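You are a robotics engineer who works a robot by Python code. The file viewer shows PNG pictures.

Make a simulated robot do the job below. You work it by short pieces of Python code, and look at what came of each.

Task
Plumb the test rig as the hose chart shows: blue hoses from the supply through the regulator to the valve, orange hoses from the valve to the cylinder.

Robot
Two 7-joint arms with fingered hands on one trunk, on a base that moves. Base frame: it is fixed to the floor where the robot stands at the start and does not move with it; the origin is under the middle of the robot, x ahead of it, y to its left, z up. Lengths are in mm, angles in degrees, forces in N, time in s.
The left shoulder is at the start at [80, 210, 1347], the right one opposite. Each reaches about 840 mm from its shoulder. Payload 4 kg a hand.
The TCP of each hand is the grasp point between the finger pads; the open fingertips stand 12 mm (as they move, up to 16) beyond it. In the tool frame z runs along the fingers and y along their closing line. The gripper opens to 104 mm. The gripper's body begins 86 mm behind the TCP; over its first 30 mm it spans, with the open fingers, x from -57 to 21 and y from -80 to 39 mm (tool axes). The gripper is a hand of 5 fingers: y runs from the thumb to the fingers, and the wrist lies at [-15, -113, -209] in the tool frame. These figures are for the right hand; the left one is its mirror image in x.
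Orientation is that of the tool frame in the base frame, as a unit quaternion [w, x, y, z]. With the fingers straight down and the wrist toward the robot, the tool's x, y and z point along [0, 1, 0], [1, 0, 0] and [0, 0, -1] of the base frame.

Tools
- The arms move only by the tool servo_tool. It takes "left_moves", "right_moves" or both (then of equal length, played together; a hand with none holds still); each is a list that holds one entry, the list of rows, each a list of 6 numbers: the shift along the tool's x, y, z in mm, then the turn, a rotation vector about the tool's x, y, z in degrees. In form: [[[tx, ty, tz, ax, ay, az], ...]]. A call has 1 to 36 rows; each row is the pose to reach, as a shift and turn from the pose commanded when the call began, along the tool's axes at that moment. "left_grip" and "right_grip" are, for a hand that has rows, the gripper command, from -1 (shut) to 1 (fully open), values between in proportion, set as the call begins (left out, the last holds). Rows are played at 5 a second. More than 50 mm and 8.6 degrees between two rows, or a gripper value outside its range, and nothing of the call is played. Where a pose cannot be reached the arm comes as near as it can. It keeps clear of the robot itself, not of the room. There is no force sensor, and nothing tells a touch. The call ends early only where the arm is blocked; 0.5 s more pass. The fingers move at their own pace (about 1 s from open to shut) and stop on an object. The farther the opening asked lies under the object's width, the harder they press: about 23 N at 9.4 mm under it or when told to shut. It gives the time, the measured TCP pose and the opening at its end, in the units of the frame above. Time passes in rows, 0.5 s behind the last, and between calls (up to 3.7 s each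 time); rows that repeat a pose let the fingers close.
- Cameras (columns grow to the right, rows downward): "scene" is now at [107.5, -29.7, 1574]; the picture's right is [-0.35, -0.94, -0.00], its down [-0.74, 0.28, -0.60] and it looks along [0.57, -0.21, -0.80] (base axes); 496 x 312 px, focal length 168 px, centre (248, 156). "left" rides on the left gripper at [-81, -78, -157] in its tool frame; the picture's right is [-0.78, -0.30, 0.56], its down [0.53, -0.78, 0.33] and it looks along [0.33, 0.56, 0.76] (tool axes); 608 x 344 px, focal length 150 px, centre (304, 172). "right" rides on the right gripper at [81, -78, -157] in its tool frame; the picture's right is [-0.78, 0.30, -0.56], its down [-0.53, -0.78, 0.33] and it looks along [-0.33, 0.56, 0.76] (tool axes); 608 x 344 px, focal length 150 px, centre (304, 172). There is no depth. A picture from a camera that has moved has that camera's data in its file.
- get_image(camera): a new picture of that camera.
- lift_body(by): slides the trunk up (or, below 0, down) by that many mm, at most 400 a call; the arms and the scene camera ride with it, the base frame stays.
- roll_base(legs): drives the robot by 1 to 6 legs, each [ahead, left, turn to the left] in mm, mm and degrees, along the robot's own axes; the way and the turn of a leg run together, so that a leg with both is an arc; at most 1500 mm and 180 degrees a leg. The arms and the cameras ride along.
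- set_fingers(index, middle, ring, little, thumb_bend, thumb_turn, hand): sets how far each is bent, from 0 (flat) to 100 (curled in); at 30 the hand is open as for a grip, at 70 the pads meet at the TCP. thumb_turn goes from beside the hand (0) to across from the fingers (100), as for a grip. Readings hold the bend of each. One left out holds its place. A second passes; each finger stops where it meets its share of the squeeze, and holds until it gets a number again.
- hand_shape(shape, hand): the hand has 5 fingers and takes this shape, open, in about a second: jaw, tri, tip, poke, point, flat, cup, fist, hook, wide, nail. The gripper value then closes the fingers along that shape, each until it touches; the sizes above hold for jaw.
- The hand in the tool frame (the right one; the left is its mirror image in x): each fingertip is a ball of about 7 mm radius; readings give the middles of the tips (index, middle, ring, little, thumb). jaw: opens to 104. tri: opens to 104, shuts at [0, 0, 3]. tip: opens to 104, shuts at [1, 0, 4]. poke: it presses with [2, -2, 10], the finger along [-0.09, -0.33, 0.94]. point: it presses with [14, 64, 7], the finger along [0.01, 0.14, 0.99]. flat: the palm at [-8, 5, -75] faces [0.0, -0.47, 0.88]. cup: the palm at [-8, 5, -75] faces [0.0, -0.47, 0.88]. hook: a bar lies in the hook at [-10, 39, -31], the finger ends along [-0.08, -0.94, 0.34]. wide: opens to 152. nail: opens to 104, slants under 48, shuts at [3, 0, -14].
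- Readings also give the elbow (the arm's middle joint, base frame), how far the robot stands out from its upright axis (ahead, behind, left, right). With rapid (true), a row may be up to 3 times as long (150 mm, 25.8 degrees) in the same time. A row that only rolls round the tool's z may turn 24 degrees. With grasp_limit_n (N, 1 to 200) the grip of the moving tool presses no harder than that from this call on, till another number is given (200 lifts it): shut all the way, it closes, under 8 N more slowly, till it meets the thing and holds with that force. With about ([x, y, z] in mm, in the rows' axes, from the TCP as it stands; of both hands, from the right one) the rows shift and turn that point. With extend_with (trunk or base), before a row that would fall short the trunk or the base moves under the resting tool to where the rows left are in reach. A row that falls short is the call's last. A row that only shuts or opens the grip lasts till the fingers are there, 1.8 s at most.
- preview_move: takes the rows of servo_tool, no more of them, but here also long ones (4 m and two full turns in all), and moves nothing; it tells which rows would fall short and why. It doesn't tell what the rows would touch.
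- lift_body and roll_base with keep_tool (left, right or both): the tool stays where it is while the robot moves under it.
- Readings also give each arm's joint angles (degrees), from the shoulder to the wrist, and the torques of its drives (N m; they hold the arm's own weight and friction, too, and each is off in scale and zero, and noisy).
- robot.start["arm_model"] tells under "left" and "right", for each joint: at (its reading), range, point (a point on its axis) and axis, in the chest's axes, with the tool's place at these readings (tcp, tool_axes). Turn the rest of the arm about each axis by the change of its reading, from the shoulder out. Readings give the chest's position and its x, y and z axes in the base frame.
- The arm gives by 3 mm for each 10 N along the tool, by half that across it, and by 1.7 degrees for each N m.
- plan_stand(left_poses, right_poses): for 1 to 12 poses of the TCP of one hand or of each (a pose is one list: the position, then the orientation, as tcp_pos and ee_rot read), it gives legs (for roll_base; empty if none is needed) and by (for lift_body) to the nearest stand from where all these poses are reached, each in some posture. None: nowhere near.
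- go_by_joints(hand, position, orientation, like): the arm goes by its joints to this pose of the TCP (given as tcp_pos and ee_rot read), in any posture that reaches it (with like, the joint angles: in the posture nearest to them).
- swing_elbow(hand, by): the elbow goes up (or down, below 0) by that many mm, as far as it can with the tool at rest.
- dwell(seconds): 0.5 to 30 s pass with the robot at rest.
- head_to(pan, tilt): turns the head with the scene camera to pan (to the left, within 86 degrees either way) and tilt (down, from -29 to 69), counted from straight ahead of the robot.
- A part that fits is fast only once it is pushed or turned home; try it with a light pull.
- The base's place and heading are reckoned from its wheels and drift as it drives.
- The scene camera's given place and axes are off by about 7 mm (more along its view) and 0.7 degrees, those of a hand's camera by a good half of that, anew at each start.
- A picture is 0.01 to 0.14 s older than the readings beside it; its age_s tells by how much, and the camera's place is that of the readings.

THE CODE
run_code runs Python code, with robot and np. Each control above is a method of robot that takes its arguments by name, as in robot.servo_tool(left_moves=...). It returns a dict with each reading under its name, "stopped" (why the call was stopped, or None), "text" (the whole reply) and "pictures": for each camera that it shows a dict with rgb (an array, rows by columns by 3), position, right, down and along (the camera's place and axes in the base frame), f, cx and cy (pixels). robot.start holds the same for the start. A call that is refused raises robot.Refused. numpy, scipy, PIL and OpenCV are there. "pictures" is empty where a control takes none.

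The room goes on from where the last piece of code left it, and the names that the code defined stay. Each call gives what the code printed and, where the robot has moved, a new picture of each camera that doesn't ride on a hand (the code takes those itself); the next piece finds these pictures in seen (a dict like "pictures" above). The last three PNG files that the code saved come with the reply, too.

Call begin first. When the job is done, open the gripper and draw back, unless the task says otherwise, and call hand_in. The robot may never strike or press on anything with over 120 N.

Request:
begin()

```text
The code runs in /workdir/runs/start0.
clock: 0.0
left_tcp_pos: [548.6, -54.8, 1132.9]
left_ee_rot: [-0.002, 0.707, 0.708, 0.0]
left_opening: 103.8
left_shape: jaw
left_bend: [30.0, 30.0, 30.0, 30.0, 30.0, 97.0]
left_fingertips: [[-5.7, 57.7, 3.0], [10.4, 59.3, 3.9], [28.2, 60.2, -0.2], [43.5, 57.4, -18.1], [0.1, -59.0, 2.0]]
left_joint angles: [-28.7, 49.8, -10.2, 80.3, -13.9, -99.0, 31.4]
left_joint torques: [0.57, 14.75, -0.05, 4.14, -0.34, 0.8, 0.05]
left_elbow: [272.0, 109.1, 1138.7]
right_tcp_pos: [288.0, -362.8, 1068.3]
right_ee_rot: [-0.002, 0.707, 0.707, 0.0]
right_opening: 103.4
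right_shape: jaw
right_bend: [30.0, 30.0, 30.0, 30.0, 30.0, 97.0]
right_fingertips: [[6.7, 58.0, 2.2], [-11.3, 59.6, 4.1], [-28.3, 58.2, -0.1], [-43.3, 56.9, -19.1], [-0.4, -59.1, 1.7]]
right_joint angles: [33.1, 4.1, 28.6, 133.0, 33.2, -113.3, -42.2]
right_joint torques: [0.09, 3.28, 0.04, 3.73, 0.53, 0.64, 0.04]
right_elbow: [86.5, -205.0, 1047.3]
trunk travel left (down, up): [-722.0, 118.0]
robot x, y, heading: [0.4, -2.8, -0.2]
stands out: [626.0, 270.0, 296.0, 427.0]
chest position: [2.8, -2.1, 1348.9]
chest axes: [[1.0, 0.0, -0.002], [0.0, 1.0, 0.001], [0.002, -0.001, 1.0]]
head pan, tilt: [-20.7, 52.7]
at 0 s; pictures: scene
```

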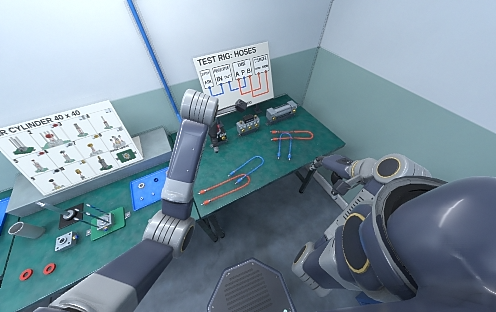

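```python
from PIL import Image
import json
print({k:v for k,v in robot.start.items() if k not in('pictures','text')})
def save(p,name,s=2):
    im=Image.fromarray(p['rgb']); im=im.resize((im.width*s,im.height*s),Image.LANCZOS); im.save(name)
for c in ['scene','left','right']:
    r=robot.get_image(camera=c)
    p=r['pictures'][c]
    print({k:v for k,v in p.items() if k!='rgb'})
    save(p,c+'.png',3 if c=='scene' else 2)
```

```text
{'stopped': None, 'clock': 0.0, 'left_tcp_pos': [548.6, -54.8, 1132.9], 'left_ee_rot': [-0.002, 0.707, 0.708, 0.0], 'left_opening': 103.8, 'left_shape': 'jaw', 'left_bend': [30.0, 30.0, 30.0, 30.0, 30.0, 97.0], 'left_fingertips': [[-5.7, 57.7, 3.0], [10.4, 59.3, 3.9], [28.2, 60.2, -0.2], [43.5, 57.4, -18.1], [0.1, -59.0, 2.0]], 'left_joint angles': [-28.7, 49.8, -10.2, 80.3, -13.9, -99.0, 31.4], 'left_joint torques': [0.57, 14.75, -0.05, 4.14, -0.34, 0.8, 0.05], 'left_elbow': [272.0, 109.1, 1138.7], 'right_tcp_pos': [288.0, -362.8, 1068.3], 'right_ee_rot': [-0.002, 0.707, 0.707, 0.0], 'right_opening': 103.4, 'right_shape': 'jaw', 'right_bend': [30.0, 30.0, 30.0, 30.0, 30.0, 97.0], 'right_fingertips': [[6.7, 58.0, 2.2], [-11.3, 59.6, 4.1], [-28.3, 58.2, -0.1], [-43.3, 56.9, -19.1], [-0.4, -59.1, 1.7]], 'right_joint angles': [33.1, 4.1, 28.6, 133.0, 33.2, -113.3, -42.2], 'right_joint torques': [0.09, 3.28, 0.04, 3.73, 0.53, 0.64, 0.04], 'right_elbow': [86.5, -205.0, 1047.3], 'trunk travel left (down, up)': [-722.0, 118.0], 'robot x, y, heading': [0.4, -2.8, -0.2], 'stands out': [626.0, 270.0, 296.0, 427.0], 'chest position': [2.8, -2.1, 1348.9], 'chest axes': [[1.0, 0.0, -0.002], [0.0, 1.0, 0.001], [0.002, -0.001, 1.0]], 'head pan, tilt': [-20.7, 52.7], 'arm_model': {'left': {'at': [-28.71, 49.84, -10.17, 80.27, -13.92, -99.03, 31.43], 'range':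 [[-107.0, 107.0], [-66.0, 124.0], [-147.0, 147.0], [2.0, 147.0], [-164.0, 164.0], [-115.0, 115.0], [-172.0, 172.0]], 'point': [[77.1, 211.4, 70.0], [77.3, 211.3, 0.0], [137.7, 178.2, -57.8], [269.4, 110.2, -208.0], [313.1, 66.5, -131.9], [430.9, -38.5, -2.5], [473.1, -38.5, -58.3]], 'axis': [[-0.002, 0.001, 1.0], [-0.4803, -0.8771, -0.0001], [-0.6717, 0.3677, 0.6431], [-0.5724, -0.8087, -0.1354], [-0.5772, 0.5146, -0.6341], [-0.4155, -0.8535, -0.3145], [-0.6037, 0.0002, 0.7972]], 'slides': [False, False, False, False, False, False, False], 'tcp': [544.8, -53.5, -211.5], 'tool_axes': [[-0.0002, 1.0, -0.0004], [1.0, 0.0002, 0.0024], [0.0024, -0.0004, -1.0]]}, 'right': {'at': [33.1, 4.08, 28.63, 133.0, 33.21, -113.32, -42.16], 'range': [[-107.0, 107.0], [-66.0, 124.0], [-147.0, 147.0], [2.0, 147.0], [-164.0, 164.0], [-115.0, 115.0], [-172.0, 172.0]], 'point': [[77.1, -208.6, 70.5], [77.3, -208.7, 0.5], [82.8, -212.2, -89.3], [86.3, -203.0, -300.0], [108.0, -249.6, -216.5], [169.9, -375.3, -68.2], [212.2, -375.3, -124.0]], 'axis': [[0.002, -0.001, -1.0], [-0.5461, -0.8377, -0.0003], [0.0616, -0.0398, -0.9973], [-0.8796, -0.4743, -0.0354], [0.303, -0.6161, 0.7271], [-0.5351, -0.7413, -0.4051], [0.6043, -0.0008, -0.7968]], 'slides': [False, False, False, False, False, False, False], 'tcp': [284.0, -360.4, -277.1], 'tool_axes': [[0.0004, 1.0, -0.0006], [1.0, -0.0004, 0.0031], [0.0031, -0.0006, -1.0]]}}}
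{'position': array([ 107.5,  -29.7, 1574. ]), 'right': array([-3.535e-01, -9.354e-01, -2.000e-04]), 'down': array([-0.7449,  0.2816, -0.6048]), 'along': array([ 0.5659, -0.2136, -0.7963]), 'f': 167.8, 'cx': 248.0, 'cy': 156.0, 'age_s': 0.052}
{'position': array([ 470.9, -137.9, 1290.9]), 'right': array([-0.2966, -0.7752, -0.5577]), 'down': array([-0.7775,  0.5352, -0.3302]), 'along': array([ 0.5544,  0.3358, -0.7615]), 'f': 149.6, 'cx': 304.0, 'cy': 172.0, 'age_s': 0.03}
{'position': array([ 210.3, -281.5, 1225. ]), 'right': array([ 0.2968, -0.777 ,  0.555 ]), 'down': array([-0.7767, -0.5347, -0.3331]), 'along': array([ 0.5556, -0.3322, -0.7621]), 'f': 149.6, 'cx': 304.0, 'cy': 172.0, 'age_s': 0.04}
at 0 s; pictures: scene.png, left.png, right.png
```

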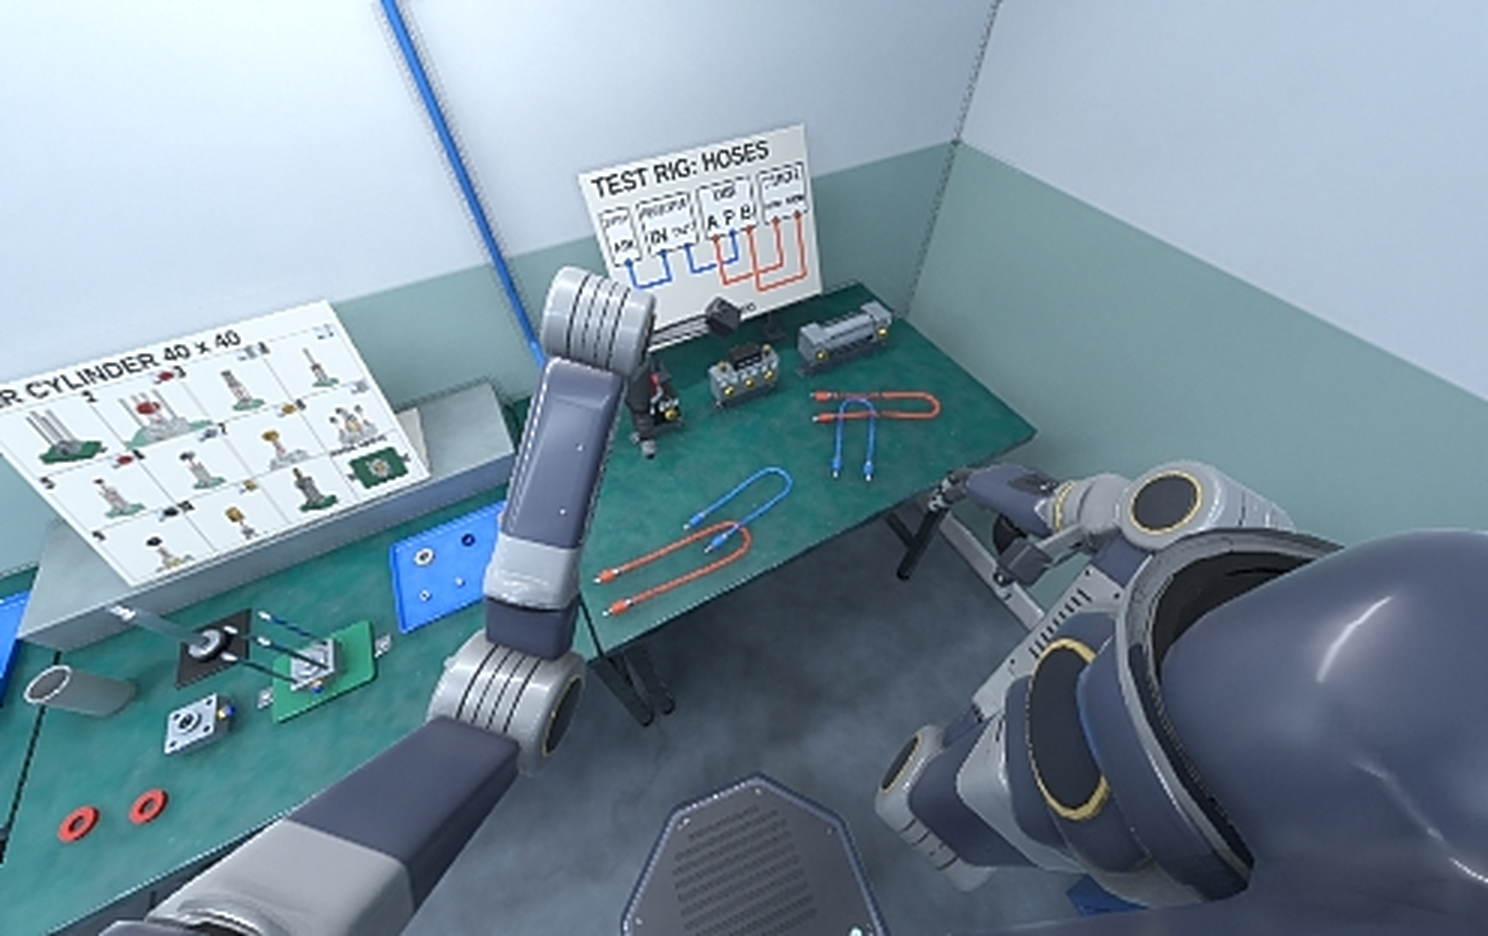

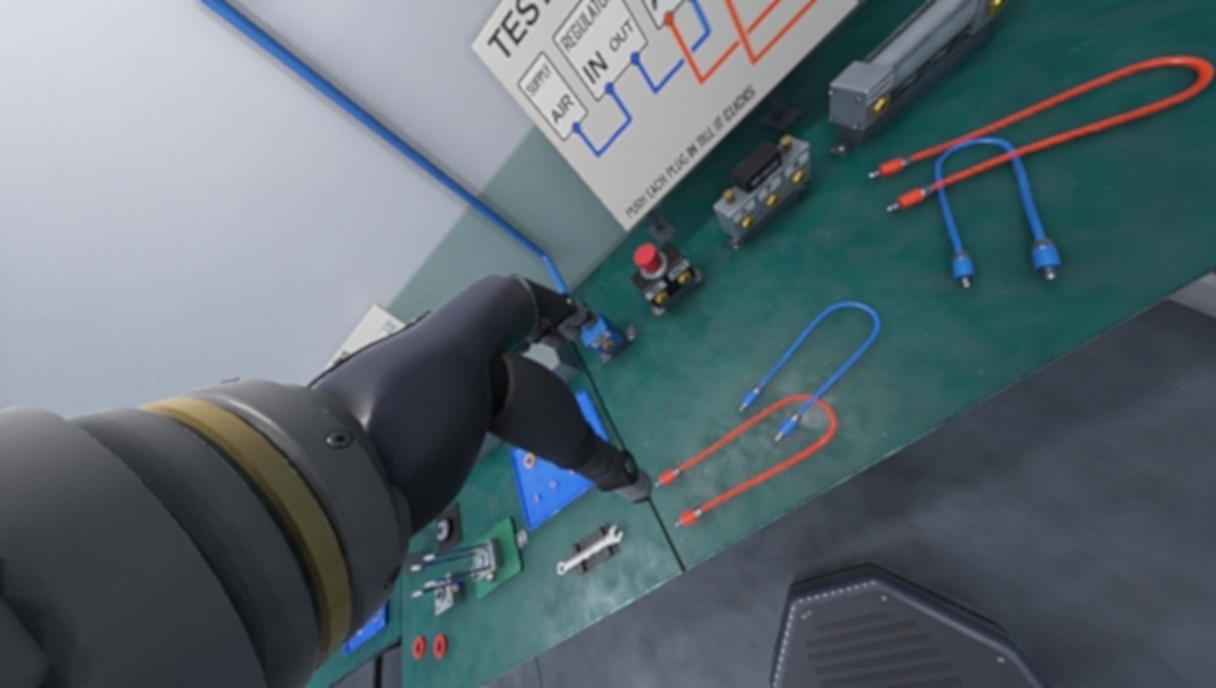

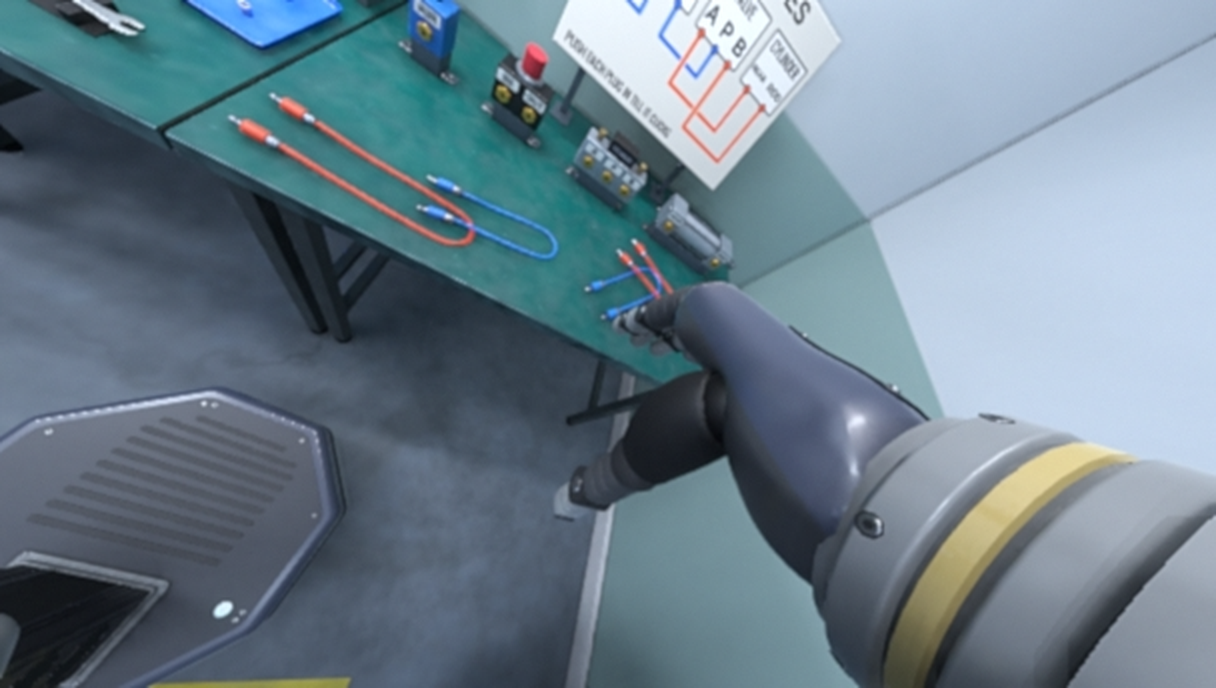

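```python
import cv2
from scipy.spatial.transform import Rotation as Rot, Slerp
P={}
def snap(c):
    r=robot.get_image(camera=c); global last; last=r
    return r['pictures'][c]
def ray(p,u,v):
    d=np.array(p['along'])+np.array(p['right'])*(u-p['cx'])/p['f']+np.array(p['down'])*(v-p['cy'])/p['f']
    return np.array(p['position'],float),d/np.linalg.norm(d)
def tri(obs):
    A=np.zeros((3,3));b=np.zeros(3);rs=[]
    for p,u,v in obs:
        o,d=ray(p,u,v);M=np.eye(3)-np.outer(d,d);A+=M;b+=M@o;rs.append((o,M))
    x=np.linalg.solve(A,b)
    return x,[round(float(np.linalg.norm(M@(x-o))),1) for o,M in rs]
def onz(p,u,v,z):
    o,d=ray(p,u,v);return o+d*(z-o[2])/d[2]
def proj(p,X):
    d=np.array(X,float)-p['position'];z=d@p['along']
    return np.stack([p['cx']+p['f']*(d@p['right'])/z,p['cy']+p['f']*(d@p['down'])/z],-1)
np.set_printoptions(precision=1,suppress=True)
S=snap('scene');L=snap('left');R=snap('right')
def t3(s,l,r):
    o=[]
    if s:o.append((S,s[0]/3,s[1]/3))
    if l:o.append((L,l[0]/2,l[1]/2))
    if r:o.append((R,r[0]/2,r[1]/2))
    return tri(o)
for n,a in dict(o1a=((605,576),(667,477),(291,108)),o1b=((618,606),(688,517),(254,130)),
 b1a=((693,520),(750,398),(447,185)),b1b=((715,543),(788,427),(437,214)),
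 b2a=((837,467),(962,268),(598,286)),b2b=((869,467),(1045,257),(614,313)),
 o2a=((822,396),(890,167),(641,249)),o2b=((825,417),(908,200),(626,259)),
 sup=(None,(606,343),(425,30)),regin=(None,(660,297),(503,96)),regout=((673,413),(685,279),(529,115)),
 vA=((728,389),(747,222),(587,160)),vP=((749,383),(771,200),(605,175)),vB=((770,375),(799,177),(623,190)),
 c1=((822,355),(879,105),None),c2=((882,331),(994,3),(713,263)),corner=((605,651),(682,570),(165,132))).items():
    print(n,*t3(*a))
```

```text
o1a [534.6  61.6 807.8] [9.9, 7.5, 5.5]
o1b [475.   52.9 809.2] [9.8, 7.1, 5.5]
b1a [ 587.8 -109.   805.6] [9.3, 5.1, 4.9]
b1b [ 531.4 -130.2  803. ] [9.5, 5.3, 5.4]
b2a [ 610.  -402.   803.4] [14.6, 7.5, 7.8]
b2b [ 581.5 -456.   803.4] [11.1, 5.6, 6.1]
o2a [ 787.6 -455.9  808.4] [12.7, 8.5, 4.6]
o2b [ 727.6 -433.1  807.4] [11.6, 7.3, 4.6]
sup [787.2  57.1 861. ] [2.6, 2.6]
regin [808.9 -73.3 853.6] [1.4, 1.4]
regout [ 782.7 -132.2  876.7] [8.8, 8.8, 1.5]
vA [ 808.6 -253.7  873.4] [7.4, 6.7, 2.5]
vP [ 813.9 -298.2  872.6] [10.3, 9.0, 3.1]
vB [ 819.8 -345.5  872. ] [10.5, 8.5, 3.7]
c1 [ 935.8 -545.   772. ] [3.6, 3.6]
c2 [ 881.9 -643.7  854.9] [12.7, 6.9, 6.2]
corner [417.7  90.7 799.9] [12.9, 9.5, 4.3]
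at 0 s; pictures: none, as the robot has not moved
```

```python
from PIL import ImageDraw
def topview(p,z,x0,x1,y0,y1,s=1.5,grid=50):
    H=int((x1-x0)*s);W=int((y1-y0)*s)
    X=x1-(np.arange(H)+.5)/s;Y=y1-(np.arange(W)+.5)/s
    G=np.stack(np.broadcast_arrays(X[:,None],Y[None,:],np.full((1,1),z*1.0)),-1)
    uv=proj(p,G).astype(np.float32)
    uv[((G-p['position'])@p['along'])<=0]=-10
    im=Image.fromarray(cv2.remap(p['rgb'],uv[...,0]-.5,uv[...,1]-.5,cv2.INTER_CUBIC))
    d=ImageDraw.Draw(im)
    if grid:
        for x in range(int(np.ceil(x0/grid))*grid,int(x1)+1,grid):
            d.line([(0,(x1-x)*s),(8,(x1-x)*s)],fill='yellow');d.text((10,(x1-x)*s-5),str(x),fill='yellow')
            for y in range(int(np.ceil(y0/grid))*grid,int(y1)+1,grid):
                d.point([((y1-y)*s,(x1-x)*s),((y1-y)*s+1,(x1-x)*s),((y1-y)*s,(x1-x)*s+1),((y1-y)*s+1,(x1-x)*s+1)],fill='yellow')
        for y in range(int(np.ceil(y0/grid))*grid,int(y1)+1,grid):
            d.line([((y1-y)*s,0),((y1-y)*s,8)],fill='yellow');d.text(((y1-y)*s-10,10),str(y),fill='yellow')
    return im
def q2R(q): return Rot.from_quat([q[1],q[2],q[3],q[0]]).as_matrix()
def R2q(Rm):
    q=Rot.from_matrix(Rm).as_quat();return [float(q[3]),float(q[0]),float(q[1]),float(q[2])]
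last=robot.start
def pose(h): return np.array(last[h+'_tcp_pos'],float),q2R(last[h+'_ee_rot'])
def rows_to(p0,R0,way,step=40,ang=7):
    rows=[];pa,Ra=p0,R0
    for pb,Rb in way:
        pb=np.array(pb,float)
        if Rb is None:Rb=Ra
        rv=Rot.from_matrix(Ra.T@Rb).as_rotvec()
        n=max(1,int(np.ceil(max(np.linalg.norm(pb-pa)/step,np.degrees(np.linalg.norm(rv))/ang))))
        for i in range(1,n+1):
            p=pa+(pb-pa)*i/n;Ri=Ra@Rot.from_rotvec(rv*i/n).as_matrix()
            rows.append([float(v) for v in np.r_[R0.T@(p-p0),np.degrees(Rot.from_matrix(R0.T@Ri).as_rotvec())]])
        pa,Ra=pb,Rb
    return rows
def status(h):
    p,Rm=pose(h);print(h,'t',last['clock'],'tcp',p,'open',last[h+'_opening'],'J',np.array(last[h+'_joint angles']),'elb',last[h+'_elbow'],'stop',last['stopped'])
topview(S,805,300,1100,-900,300,1.0).save('a.png')
topview(L,805,300,1100,-900,300,1.0).save('b.png')
print(last['text'][:3000])
```

```text
clock: 0.0
left_tcp_pos: [548.6, -54.8, 1132.9]
left_ee_rot: [-0.002, 0.707, 0.708, 0.0]
left_opening: 103.8
left_shape: jaw
left_bend: [30.0, 30.0, 30.0, 30.0, 30.0, 97.0]
left_fingertips: [[-5.7, 57.7, 3.0], [10.4, 59.3, 3.9], [28.2, 60.2, -0.2], [43.5, 57.4, -18.1], [0.1, -59.0, 2.0]]
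left_joint angles: [-28.7, 49.8, -10.2, 80.3, -13.9, -99.0, 31.4]
left_joint torques: [0.57, 14.75, -0.05, 4.14, -0.34, 0.8, 0.05]
left_elbow: [272.0, 109.1, 1138.7]
right_tcp_pos: [288.0, -362.8, 1068.3]
right_ee_rot: [-0.002, 0.707, 0.707, 0.0]
right_opening: 103.4
right_shape: jaw
right_bend: [30.0, 30.0, 30.0, 30.0, 30.0, 97.0]
right_fingertips: [[6.7, 58.0, 2.2], [-11.3, 59.6, 4.1], [-28.3, 58.2, -0.1], [-43.3, 56.9, -19.1], [-0.4, -59.1, 1.7]]
right_joint angles: [33.1, 4.1, 28.6, 133.0, 33.2, -113.3, -42.2]
right_joint torques: [0.09, 3.28, 0.04, 3.73, 0.53, 0.64, 0.04]
right_elbow: [86.5, -205.0, 1047.3]
trunk travel left (down, up): [-722.0, 118.0]
robot x, y, heading: [0.4, -2.8, -0.2]
stands out: [626.0, 270.0, 296.0, 427.0]
chest position: [2.8, -2.1, 1348.9]
chest axes: [[1.0, 0.0, -0.002], [0.0, 1.0, 0.001], [0.002, -0.001, 1.0]]
head pan, tilt: [-20.7, 52.7]
at 0 s; pictures: a.png, b.png
```

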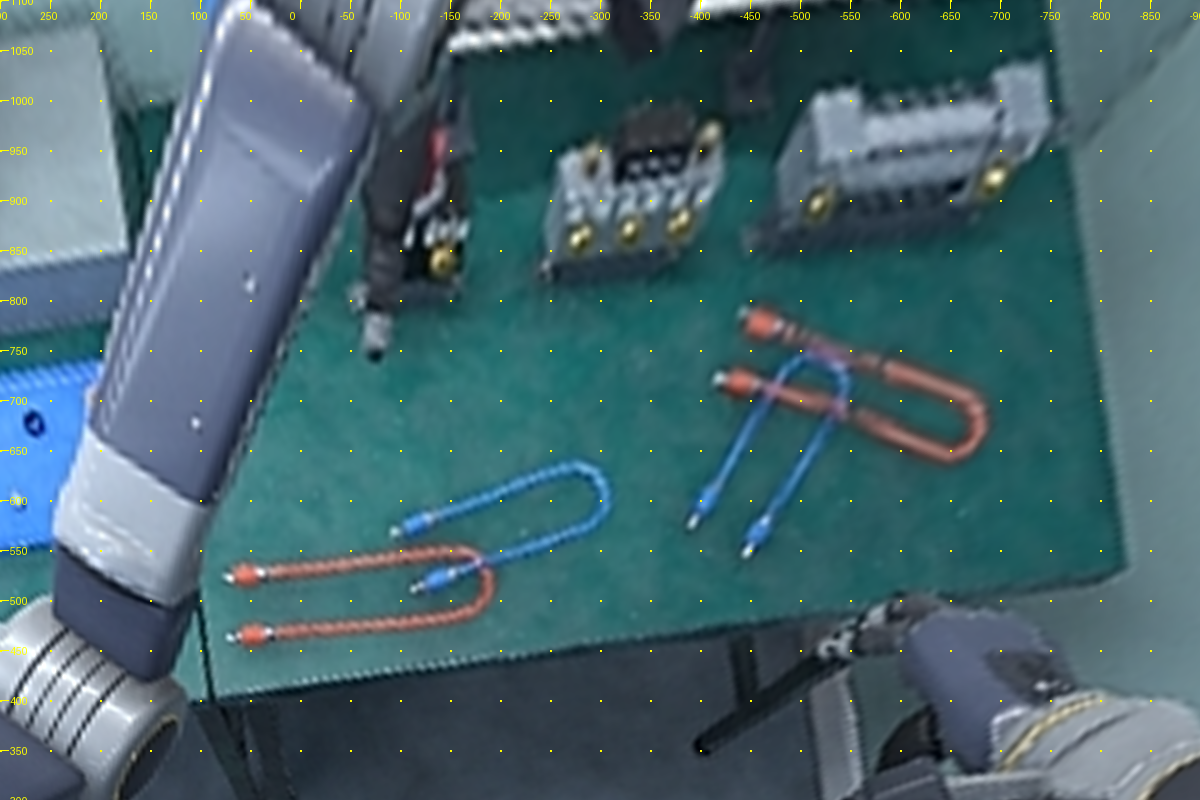

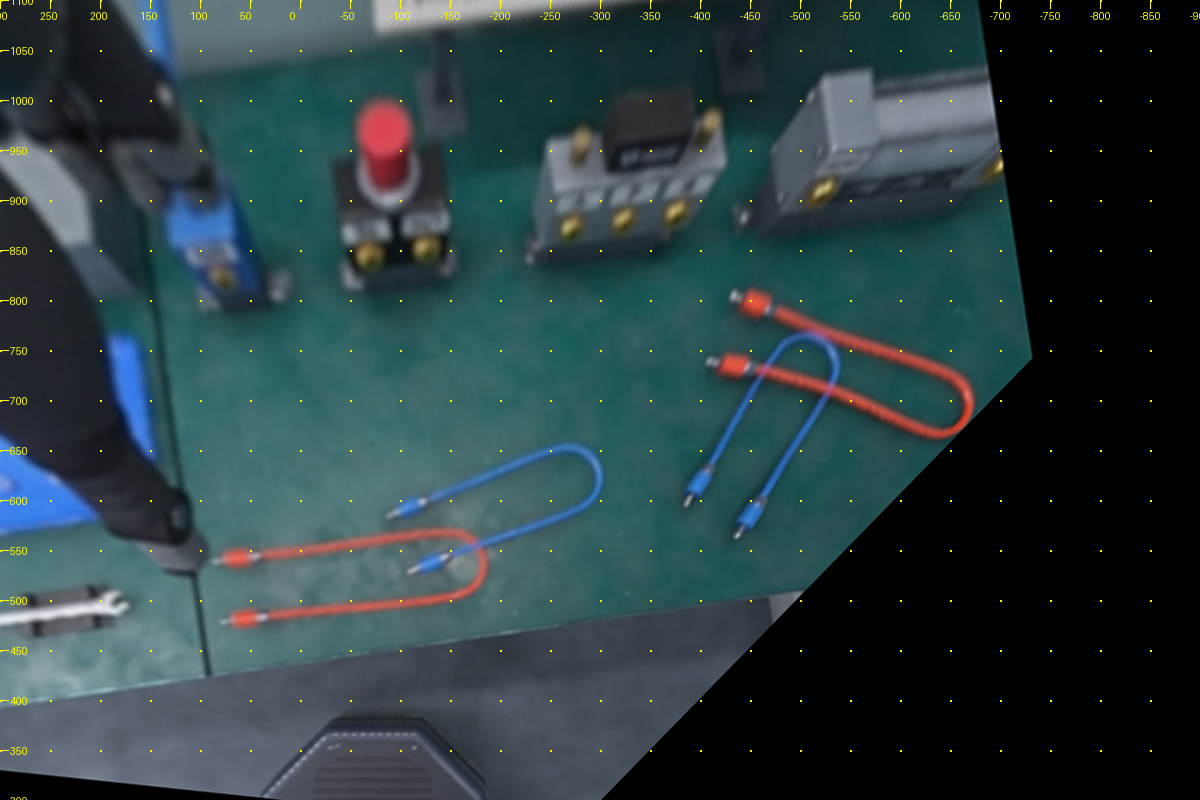

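```python
AM=robot.start['arm_model']
def fk(h,q,chest=None):
    m=AM[h];Rm=np.eye(3);t=np.zeros(3);pts=[]
    for i in range(7):
        a=np.array(m['axis'][i]);a=a/np.linalg.norm(a);p=np.array(m['point'][i])
        pts.append(Rm@p+t)
        Ri=Rot.from_rotvec(a*np.radians(q[i]-m['at'][i])).as_matrix()
        t=t+Rm@(p-Ri@p);Rm=Rm@Ri
    p=Rm@np.array(m['tcp'])+t;Rt=Rm@np.array(m['tool_axes']).T
    if chest is not None:
        c,Rc=chest;return Rc@p+c,Rc@Rt,np.array(pts)@Rc.T+c
    return p,Rt,np.array(pts)
def chest(): return np.array(last['chest position'],float),np.array(last['chest axes'],float).T
def mv(h,way,grip=None,step=40,ang=7,hold=0,quiet=False,**kw):
    global last
    p0,R0=pose(h)
    rows=rows_to(p0,R0,way,step,ang);rows+= [rows[-1]]*hold
    assert len(rows)<=36,len(rows)
    a={h+'_moves':[rows]}
    if grip is not None:a[h+'_grip']=grip
    last=robot.servo_tool(**a,**kw)
    if not quiet or last['stopped']:status(h)
    return last
def pv(h,way,step=40,ang=7):
    p0,R0=pose(h);rows=rows_to(p0,R0,way,step,ang)
    r=robot.preview_move(**{h+'_moves':[rows]});print(r['text']);return r
for uv in [(648,722),(668,709),(905,577)]: print(onz(S,uv[0]/3,uv[1]/3,0))
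for uv in [(555,150),(573,420),(628,375)]: pass
print(onz(R,573/2,420/2,0),onz(R,608/2,520/2,0),onz(R,585/2,680/2,0),onz(R,318/2,330/2,0),onz(R,343/2,338/2,0))
pl,Rl=pose('left')
pv('left',[((400,250,1100),Rl)])
r=mv('left',[((400,250,1100),Rl)])
print(r['pictures'].keys())
```

```text
[475.4 123.    0. ]
[488.2  60.8   0. ]
[ 602.4 -796.6    0. ]
[ 645.1 -788.3    0. ] [  336.5 -1108.4     0. ] [ -142.4 -1188.6     0. ] [500.5 143.8   0. ] [513.2  78.7   0. ]
every row is in reach
left fingertips at the last pose, as now bent (base frame): [[458.0, 244.0, 1097.0], [459.0, 261.0, 1096.0], [460.0, 278.0, 1100.0], [457.0, 293.0, 1119.0], [341.0, 250.0, 1098.0]]
left t 2.9 tcp [ 400.6  249.7 1100.4] open 103.8 J [   6.8   15.2    8.8  130.3    7.6 -109.3  -11.2] elb [138.1, 212.2, 1052.6] stop None
dict_keys([])
at 3 s; pictures: scene
```

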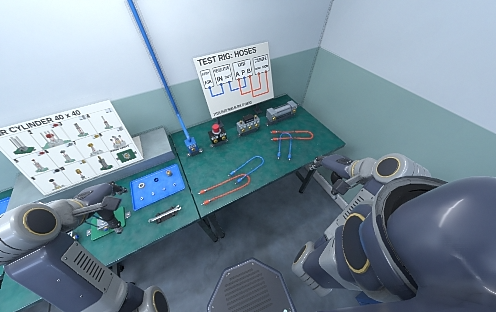

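```python
print(tri([(S,757/3,772/3),(L,868/2,563/2),(R,330/2,428/2)]))
print(tri([(S,680/3,797/3),(L,795/2,580/2),(R,215/2,390/2)]))
last=robot.roll_base(legs=[[0,0,8.2],[100,-230,0]])
print(last['text'])
last=robot.head_to(pan=-5,tilt=48)
S=snap('scene');save(S,'scene.png',3)
```

```text
(array([ 252.9, -100.6,  141.7]), [18.4, 8.7, 10.3])
(array([256.1,  83.9, 231.5]), [15.5, 27.2, 28.4])
clock: 5.9
left_tcp_pos: [492.7, 80.4, 1100.8]
left_ee_rot: [-0.002, 0.657, 0.754, 0.0]
left_opening: 103.8
left_shape: jaw
left_bend: [30.0, 30.0, 30.0, 30.0, 30.0, 97.0]
left_fingertips: [[-5.7, 57.7, 3.0], [10.4, 59.3, 3.9], [28.2, 60.2, -0.2], [43.5, 57.4, -18.1], [0.1, -59.0, 2.0]]
left_joint angles: [6.7, 15.2, 8.7, 130.2, 7.5, -109.3, -11.1]
left_joint torques: [0.72, 7.08, -0.4, 3.33, 0.23, 0.82, 0.03]
left_elbow: [238.9, 13.2, 1054.5]
right_tcp_pos: [464.3, -540.2, 1068.1]
right_ee_rot: [-0.003, 0.658, 0.753, 0.0]
right_opening: 103.4
right_shape: jaw
right_bend: [30.0, 30.0, 30.0, 30.0, 30.0, 97.0]
right_fingertips: [[6.7, 58.0, 2.2], [-11.3, 59.6, 4.1], [-28.3, 58.2, -0.1], [-43.3, 56.9, -19.1], [-0.4, -59.1, 1.7]]
right_joint angles: [33.0, 4.2, 28.5, 132.8, 33.0, -113.3, -42.1]
right_joint torques: [0.7, 3.11, 0.19, 4.03, 0.61, 0.54, -0.01]
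right_elbow: [245.6, -412.5, 1044.8]
trunk travel left (down, up): [-722.0, 118.0]
robot x, y, heading: [129.8, -219.1, 7.8]
stands out: [478.0, 270.0, 310.0, 428.0]
chest position: [131.9, -223.2, 1347.2]
chest axes: [[0.9907, 0.1364, -0.002], [-0.1364, 0.9907, 0.0014], [0.0022, -0.0011, 1.0]]
head pan, tilt: [-20.7, 52.7]
at 7 s; pictures: scene, scene.png
```

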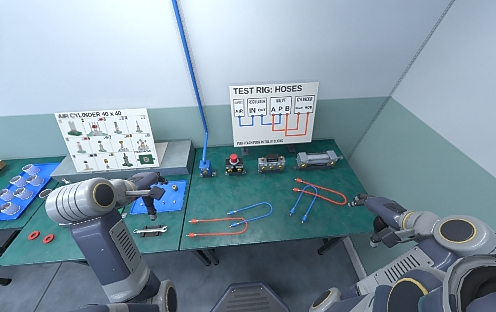

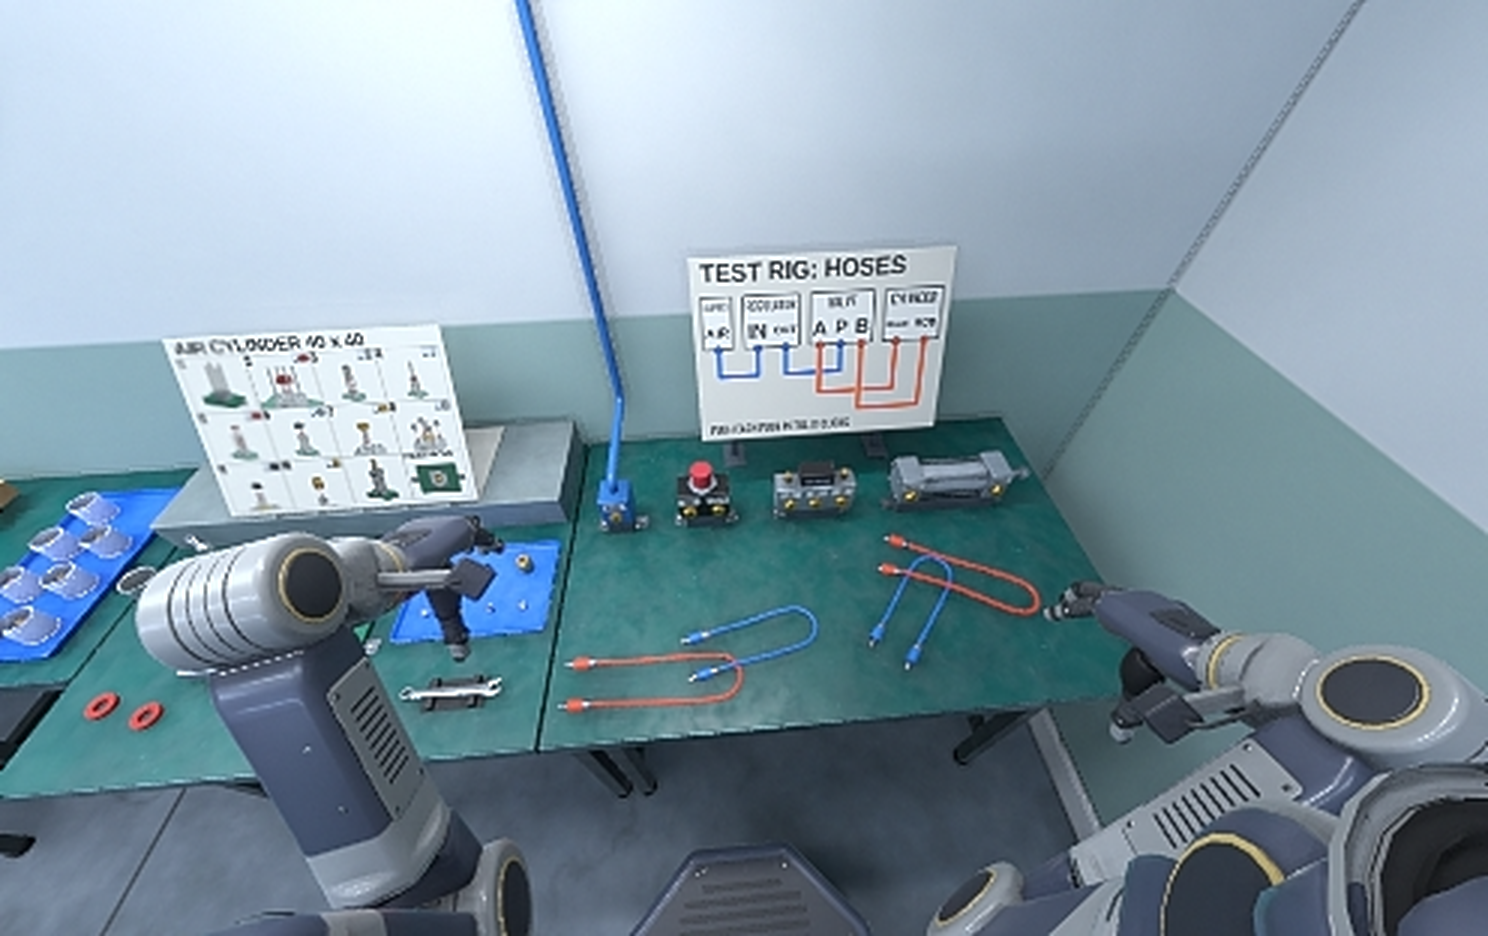

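```python
HD=8.0
def Rz(a): return Rot.from_euler('z',a,degrees=True).as_matrix()
def Rx(a): return Rot.from_euler('x',a,degrees=True).as_matrix()
def Ry(a): return Rot.from_euler('y',a,degrees=True).as_matrix()
def T(u,v,z): return Rz(HD)@np.array([u,v,z],float)
def Ti(p): return np.array(p,float)@Rz(HD)
R0=np.diag([1.,-1,-1])
def RT(yaw,tilt=0,roll=0):
    # x_tool heading = HD+yaw ; roll about plug axis ; tilt about tool y
    return Rz(HD+yaw)@R0@Rx(roll)@Ry(tilt)
last=robot.lift_body(by=-80)
last=robot.hand_shape(shape='tri',hand='right')
print(last['right_fingertips'],last['right_bend'])
pv('right',[(T(560,-500,960),RT(90)),(T(660,-480,900),RT(70))])
mv('right',[(T(560,-500,960),RT(90))],grip=-0.5)
print(last['right_fingertips'],last['right_bend'])
mv('right',[(T(660,-480,900),RT(70))])
V=[]
def shot(c,name=None,s=2):
    p=snap(c)
    if c!='scene': p['tcp']=pose(c)
    p['cam']=c
    V.append(p)
    if name: save(p,name,s)
    return p
p=shot('right','r.png')
```

```text
[[8.4, 57.8, 3.0], [-9.1, 59.2, 3.2], [-25.1, -5.6, -52.1], [-36.4, -9.7, -55.6], [-0.4, -59.1, 1.7]] [31.0, 30.0, 93.0, 92.0, 30.0, 97.0]
every row is in reach
right fingertips at the last pose, as now bent (base frame): [[777.0, -386.0, 897.0], [775.0, -404.0, 896.0], [707.0, -406.0, 952.0], [702.0, -417.0, 956.0], [661.0, -371.0, 898.0]]
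right t 11.9 tcp [ 623.4 -416.7  961.5] open 26.5 J [  8.   13.7   7.1 114.2   7.8 -91.9 -13.1] elb [288.6, -415.1, 970.4] stop None
[[9.1, 20.3, 4.0], [-9.0, 20.4, 3.5], [-24.8, -6.9, -54.9], [-37.0, -7.1, -61.8], [0.4, -21.4, 3.3]] [60.0, 60.0, 95.0, 96.0, 59.0, 100.0]
right t 13.0 tcp [ 722.3 -383.6  897.9] open 26.9 J [ -1.2  23.    3.1  88.  -12.3 -75.6  17.1] elb [335.2, -403.5, 984.5] stop None
Traceback (most recent call last):
  File "code6", line 27, in <module>
    p=shot('right','r.png')
  File "code6", line 22, in shot
    if c!='scene': p['tcp']=pose(c)
                            ~~~~^^^
  File "code3", line 23, in pose
    def pose(h): return np.array(last[h+'_tcp_pos'],float),q2R(last[h+'_ee_rot'])
                                 ~~~~^^^^^^^^^^^^^^
KeyError: 'right_tcp_pos'
at 13 s; pictures: scene
```

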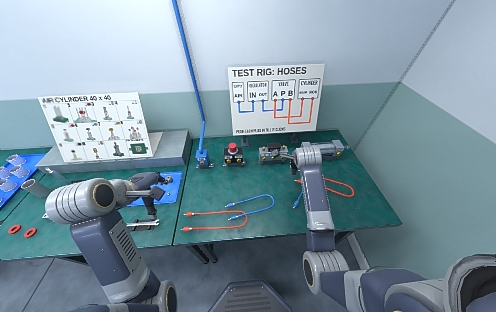

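```python
print(last['text'],last.keys())
last=robot.dwell(seconds=0.5)
def snap(c):
    return robot.get_image(camera=c)['pictures'][c]
status('right')
p=shot('right','r.png')
print({k:v for k,v in p.items() if k!='rgb'})
def hand_eye(p):
    t,Rm=p['tcp'];print(Rm.T@(p['position']-t), np.round(Rm.T@np.array([p['right'],p['down'],p['along']]).T*100,1))
hand_eye(p)
def look(p,X,half=60,N=600,up=(0,0,1)):
    # virtual upright camera aimed at X, half-width in mm at X
    o=np.array(p['position'],float);a=np.array(X,float)-o;D=np.linalg.norm(a);a/=D
    r=np.cross(a,up);r/=np.linalg.norm(r);d=np.cross(a,r)
    f=N/2/(half/D)
    g=(np.arange(N)+.5-N/2)/f
    G=o+100*(a+g[None,:,None]*r+g[:,None,None]*d)
    uv=proj(p,G).astype(np.float32)
    rgb=cv2.remap(p['rgb'],uv[...,0]-.5,uv[...,1]-.5,cv2.INTER_LANCZOS4)
    return dict(rgb=rgb,position=o,right=r,down=d,along=a,f=f,cx=N/2,cy=N/2)
q=look(p,T(765,-408,870),100,900);save(q,'a.png',1)
```

```text
taken dict_keys(['stopped', 'text', 'taken', 'pictures'])
right t 13.5 tcp [ 722.2 -382.2  896.2] open 26.9 J [ -1.2  22.8   3.1  88.  -12.3 -75.3  17.2] elb [332.8, -399.8, 984.8] stop None
{'position': array([ 662.9, -287.4, 1054.2]), 'right': array([ 0.1, -0.8,  0.6]), 'down': array([-0.9, -0.4, -0.3]), 'along': array([ 0.5, -0.4, -0.8]), 'f': 149.6, 'cx': 304.0, 'cy': 172.0, 'age_s': 0.048, 'tcp': (array([ 722.2, -382.2,  896.2]), array([[ 0.2,  1. ,  0. ],
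       [ 1. , -0.2,  0. ],
       [ 0. ,  0. , -1. ]])), 'cam': 'right'}
[  80.5  -77.6 -158. ] [[-77.5 -53.5 -33.7]
 [ 29.5 -77.7  55.5]
 [-55.9  33.1  76. ]]
at 13 s; pictures: scene, r.png, a.png
```

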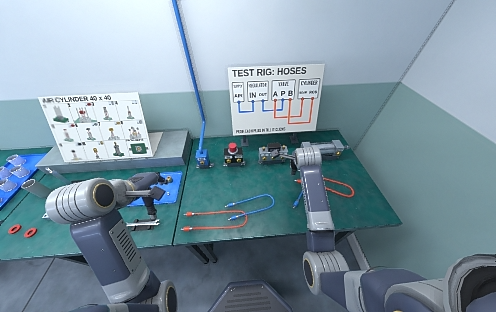

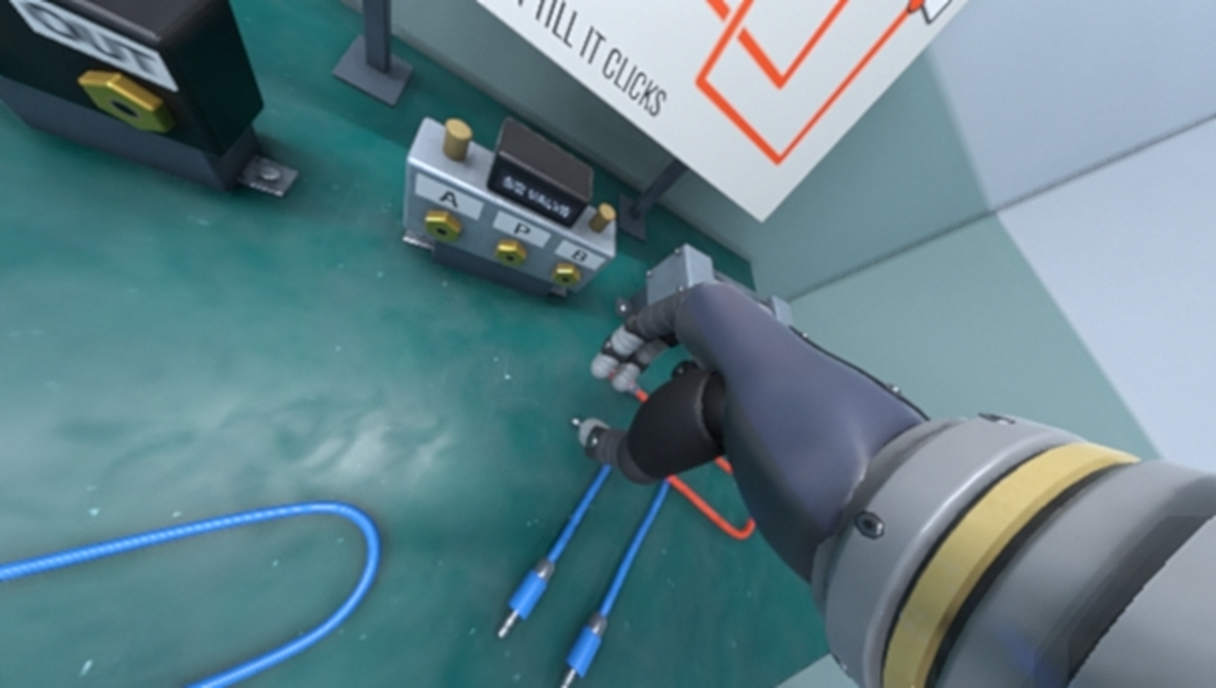

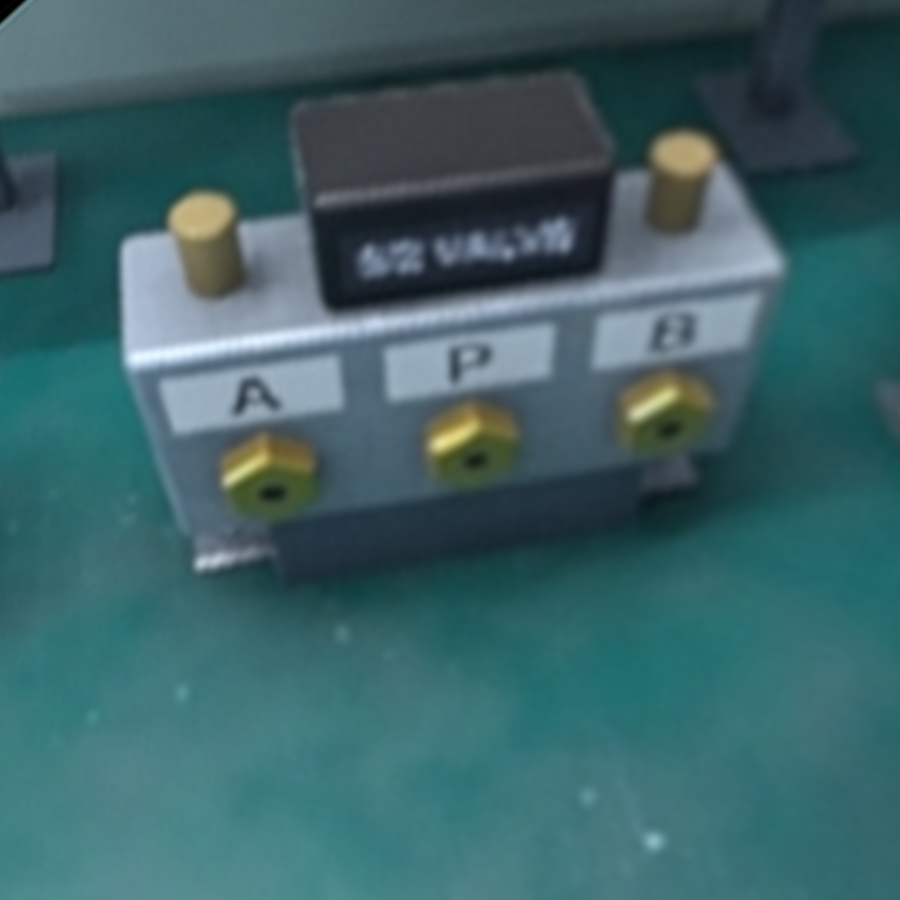

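```python
def settle(h=None,s=0.5):
    global last
    last=robot.dwell(seconds=s)
for i in range(2): settle();status('right')
poses=[(T(640,-720,900),RT(80)),(T(640,-740,920),RT(40,10)),(T(660,-560,920),RT(10,20)),(T(660,-330,910),RT(40,10)),(T(650,-300,900),RT(85)),(T(640,-190,910),RT(60,10))]
for P_ in poses:
    pv('right',[P_])
```

```text
right t 14.0 tcp [ 721.9 -382.3  896.2] open 26.9 J [ -1.2  22.8   3.1  88.  -12.3 -75.3  17.2] elb [332.8, -399.8, 984.8] stop None
right t 14.5 tcp [ 721.9 -382.3  896.2] open 26.9 J [ -1.2  22.8   3.1  88.  -12.3 -75.3  17.2] elb [332.8, -399.8, 984.8] stop None
every row is in reach
right fingertips at the last pose, as now bent (base frame): [[751.0, -618.0, 899.0], [751.0, -636.0, 899.0], [723.0, -650.0, 958.0], [721.0, -662.0, 965.0], [710.0, -625.0, 900.0]]
every row is in reach
right fingertips at the last pose, as now bent (base frame): [[755.0, -652.0, 921.0], [743.0, -665.0, 918.0], [705.0, -666.0, 973.0], [696.0, -675.0, 978.0], [718.0, -631.0, 920.0]]
every row is in reach
right fingertips at the last pose, as now bent (base frame): [[744.0, -481.0, 922.0], [728.0, -486.0, 916.0], [687.0, -471.0, 966.0], [673.0, -474.0, 968.0], [724.0, -444.0, 920.0]]
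every row is in reach
right fingertips at the last pose, as now bent (base frame): [[719.0, -243.0, 910.0], [707.0, -256.0, 907.0], [670.0, -257.0, 962.0], [660.0, -266.0, 967.0], [683.0, -222.0, 909.0]]
every row is in reach
right fingertips at the last pose, as now bent (base frame): [[703.0, -198.0, 898.0], [704.0, -216.0, 898.0], [678.0, -234.0, 957.0], [678.0, -246.0, 964.0], [663.0, -209.0, 899.0]]
every row is in reach
right fingertips at the last pose, as now bent (base frame): [[681.0, -99.0, 909.0], [675.0, -116.0, 906.0], [640.0, -130.0, 962.0], [634.0, -141.0, 966.0], [640.0, -92.0, 909.0]]
at 14 s; pictures: scene
```

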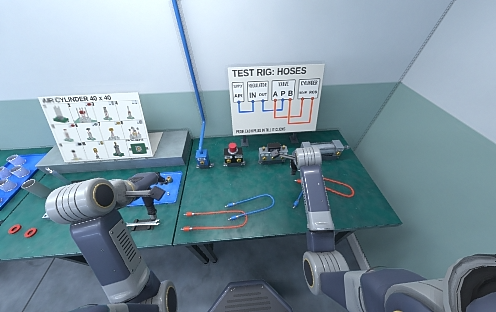

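```python
mv('left',[(T(470,110,1050),None)])
V=[V[-1]];V[0]['tcp']=pose('right')
for P_ in poses:
    mv('right',[P_],hold=1);settle();shot('right')
def mosaic(ps,name,s=1,cols=2):
    ims=[Image.fromarray(p['rgb']) if isinstance(p,dict) else p for p in ps]
    ims=[i.resize((int(i.width*s),int(i.height*s)),Image.LANCZOS) for i in ims]
    w=max(i.width for i in ims);h=max(i.height for i in ims)
    M=Image.new('RGB',(w*cols,h*((len(ims)+cols-1)//cols)))
    for k,i in enumerate(ims):M.paste(i,((k%cols)*w,(k//cols)*h))
    M.save(name)
mosaic(V[1:],'a.png',1.3)
```

```text
left t 15.9 tcp [ 450.1  175.1 1050.3] open 103.8 J [  57.5   26.1  -18.8  126.7   33.7 -115.5  -13.7] elb [222.4, 105.8, 990.3] stop None
right t 17.9 tcp [ 731.6 -625.2  904.1] open 26.9 J [ 29.3  35.4  13.7  71.5  11.6 -74.5 -32.9] elb [384.9, -472.0, 1009.4] stop None
right t 20.2 tcp [ 736.6 -644.6  919.3] open 26.9 J [ 22.   34.   19.2  76.6  -8.  -70.5  11.6] elb [385.0, -448.0, 1006.8] stop None
right t 22.3 tcp [ 731.  -463.2  920.6] open 26.9 J [ -8.   24.8  14.1  87.  -36.2 -82.2  75.9] elb [341.9, -381.2, 986.4] stop None
right t 24.6 tcp [ 699.2 -231.2  909.3] open 26.9 J [-26.5  29.8   1.5  79.4 -34.1 -88.8  72.9] elb [346.8, -342.3, 996.6] stop None
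right t 26.9 tcp [ 686.  -208.6  900.8] open 26.9 J [-19.3  25.4  -2.8  85.3 -15.  -77.4  25.8] elb [335.5, -367.7, 986.0] stop None
right t 28.8 tcp [660.8 -99.5 910.6] open 26.9 J [-35.9  33.9  -4.2  73.6 -29.1 -85.   69.6] elb [344.5, -314.7, 1008.3] stop None
at 29 s; pictures: scene, a.png
```

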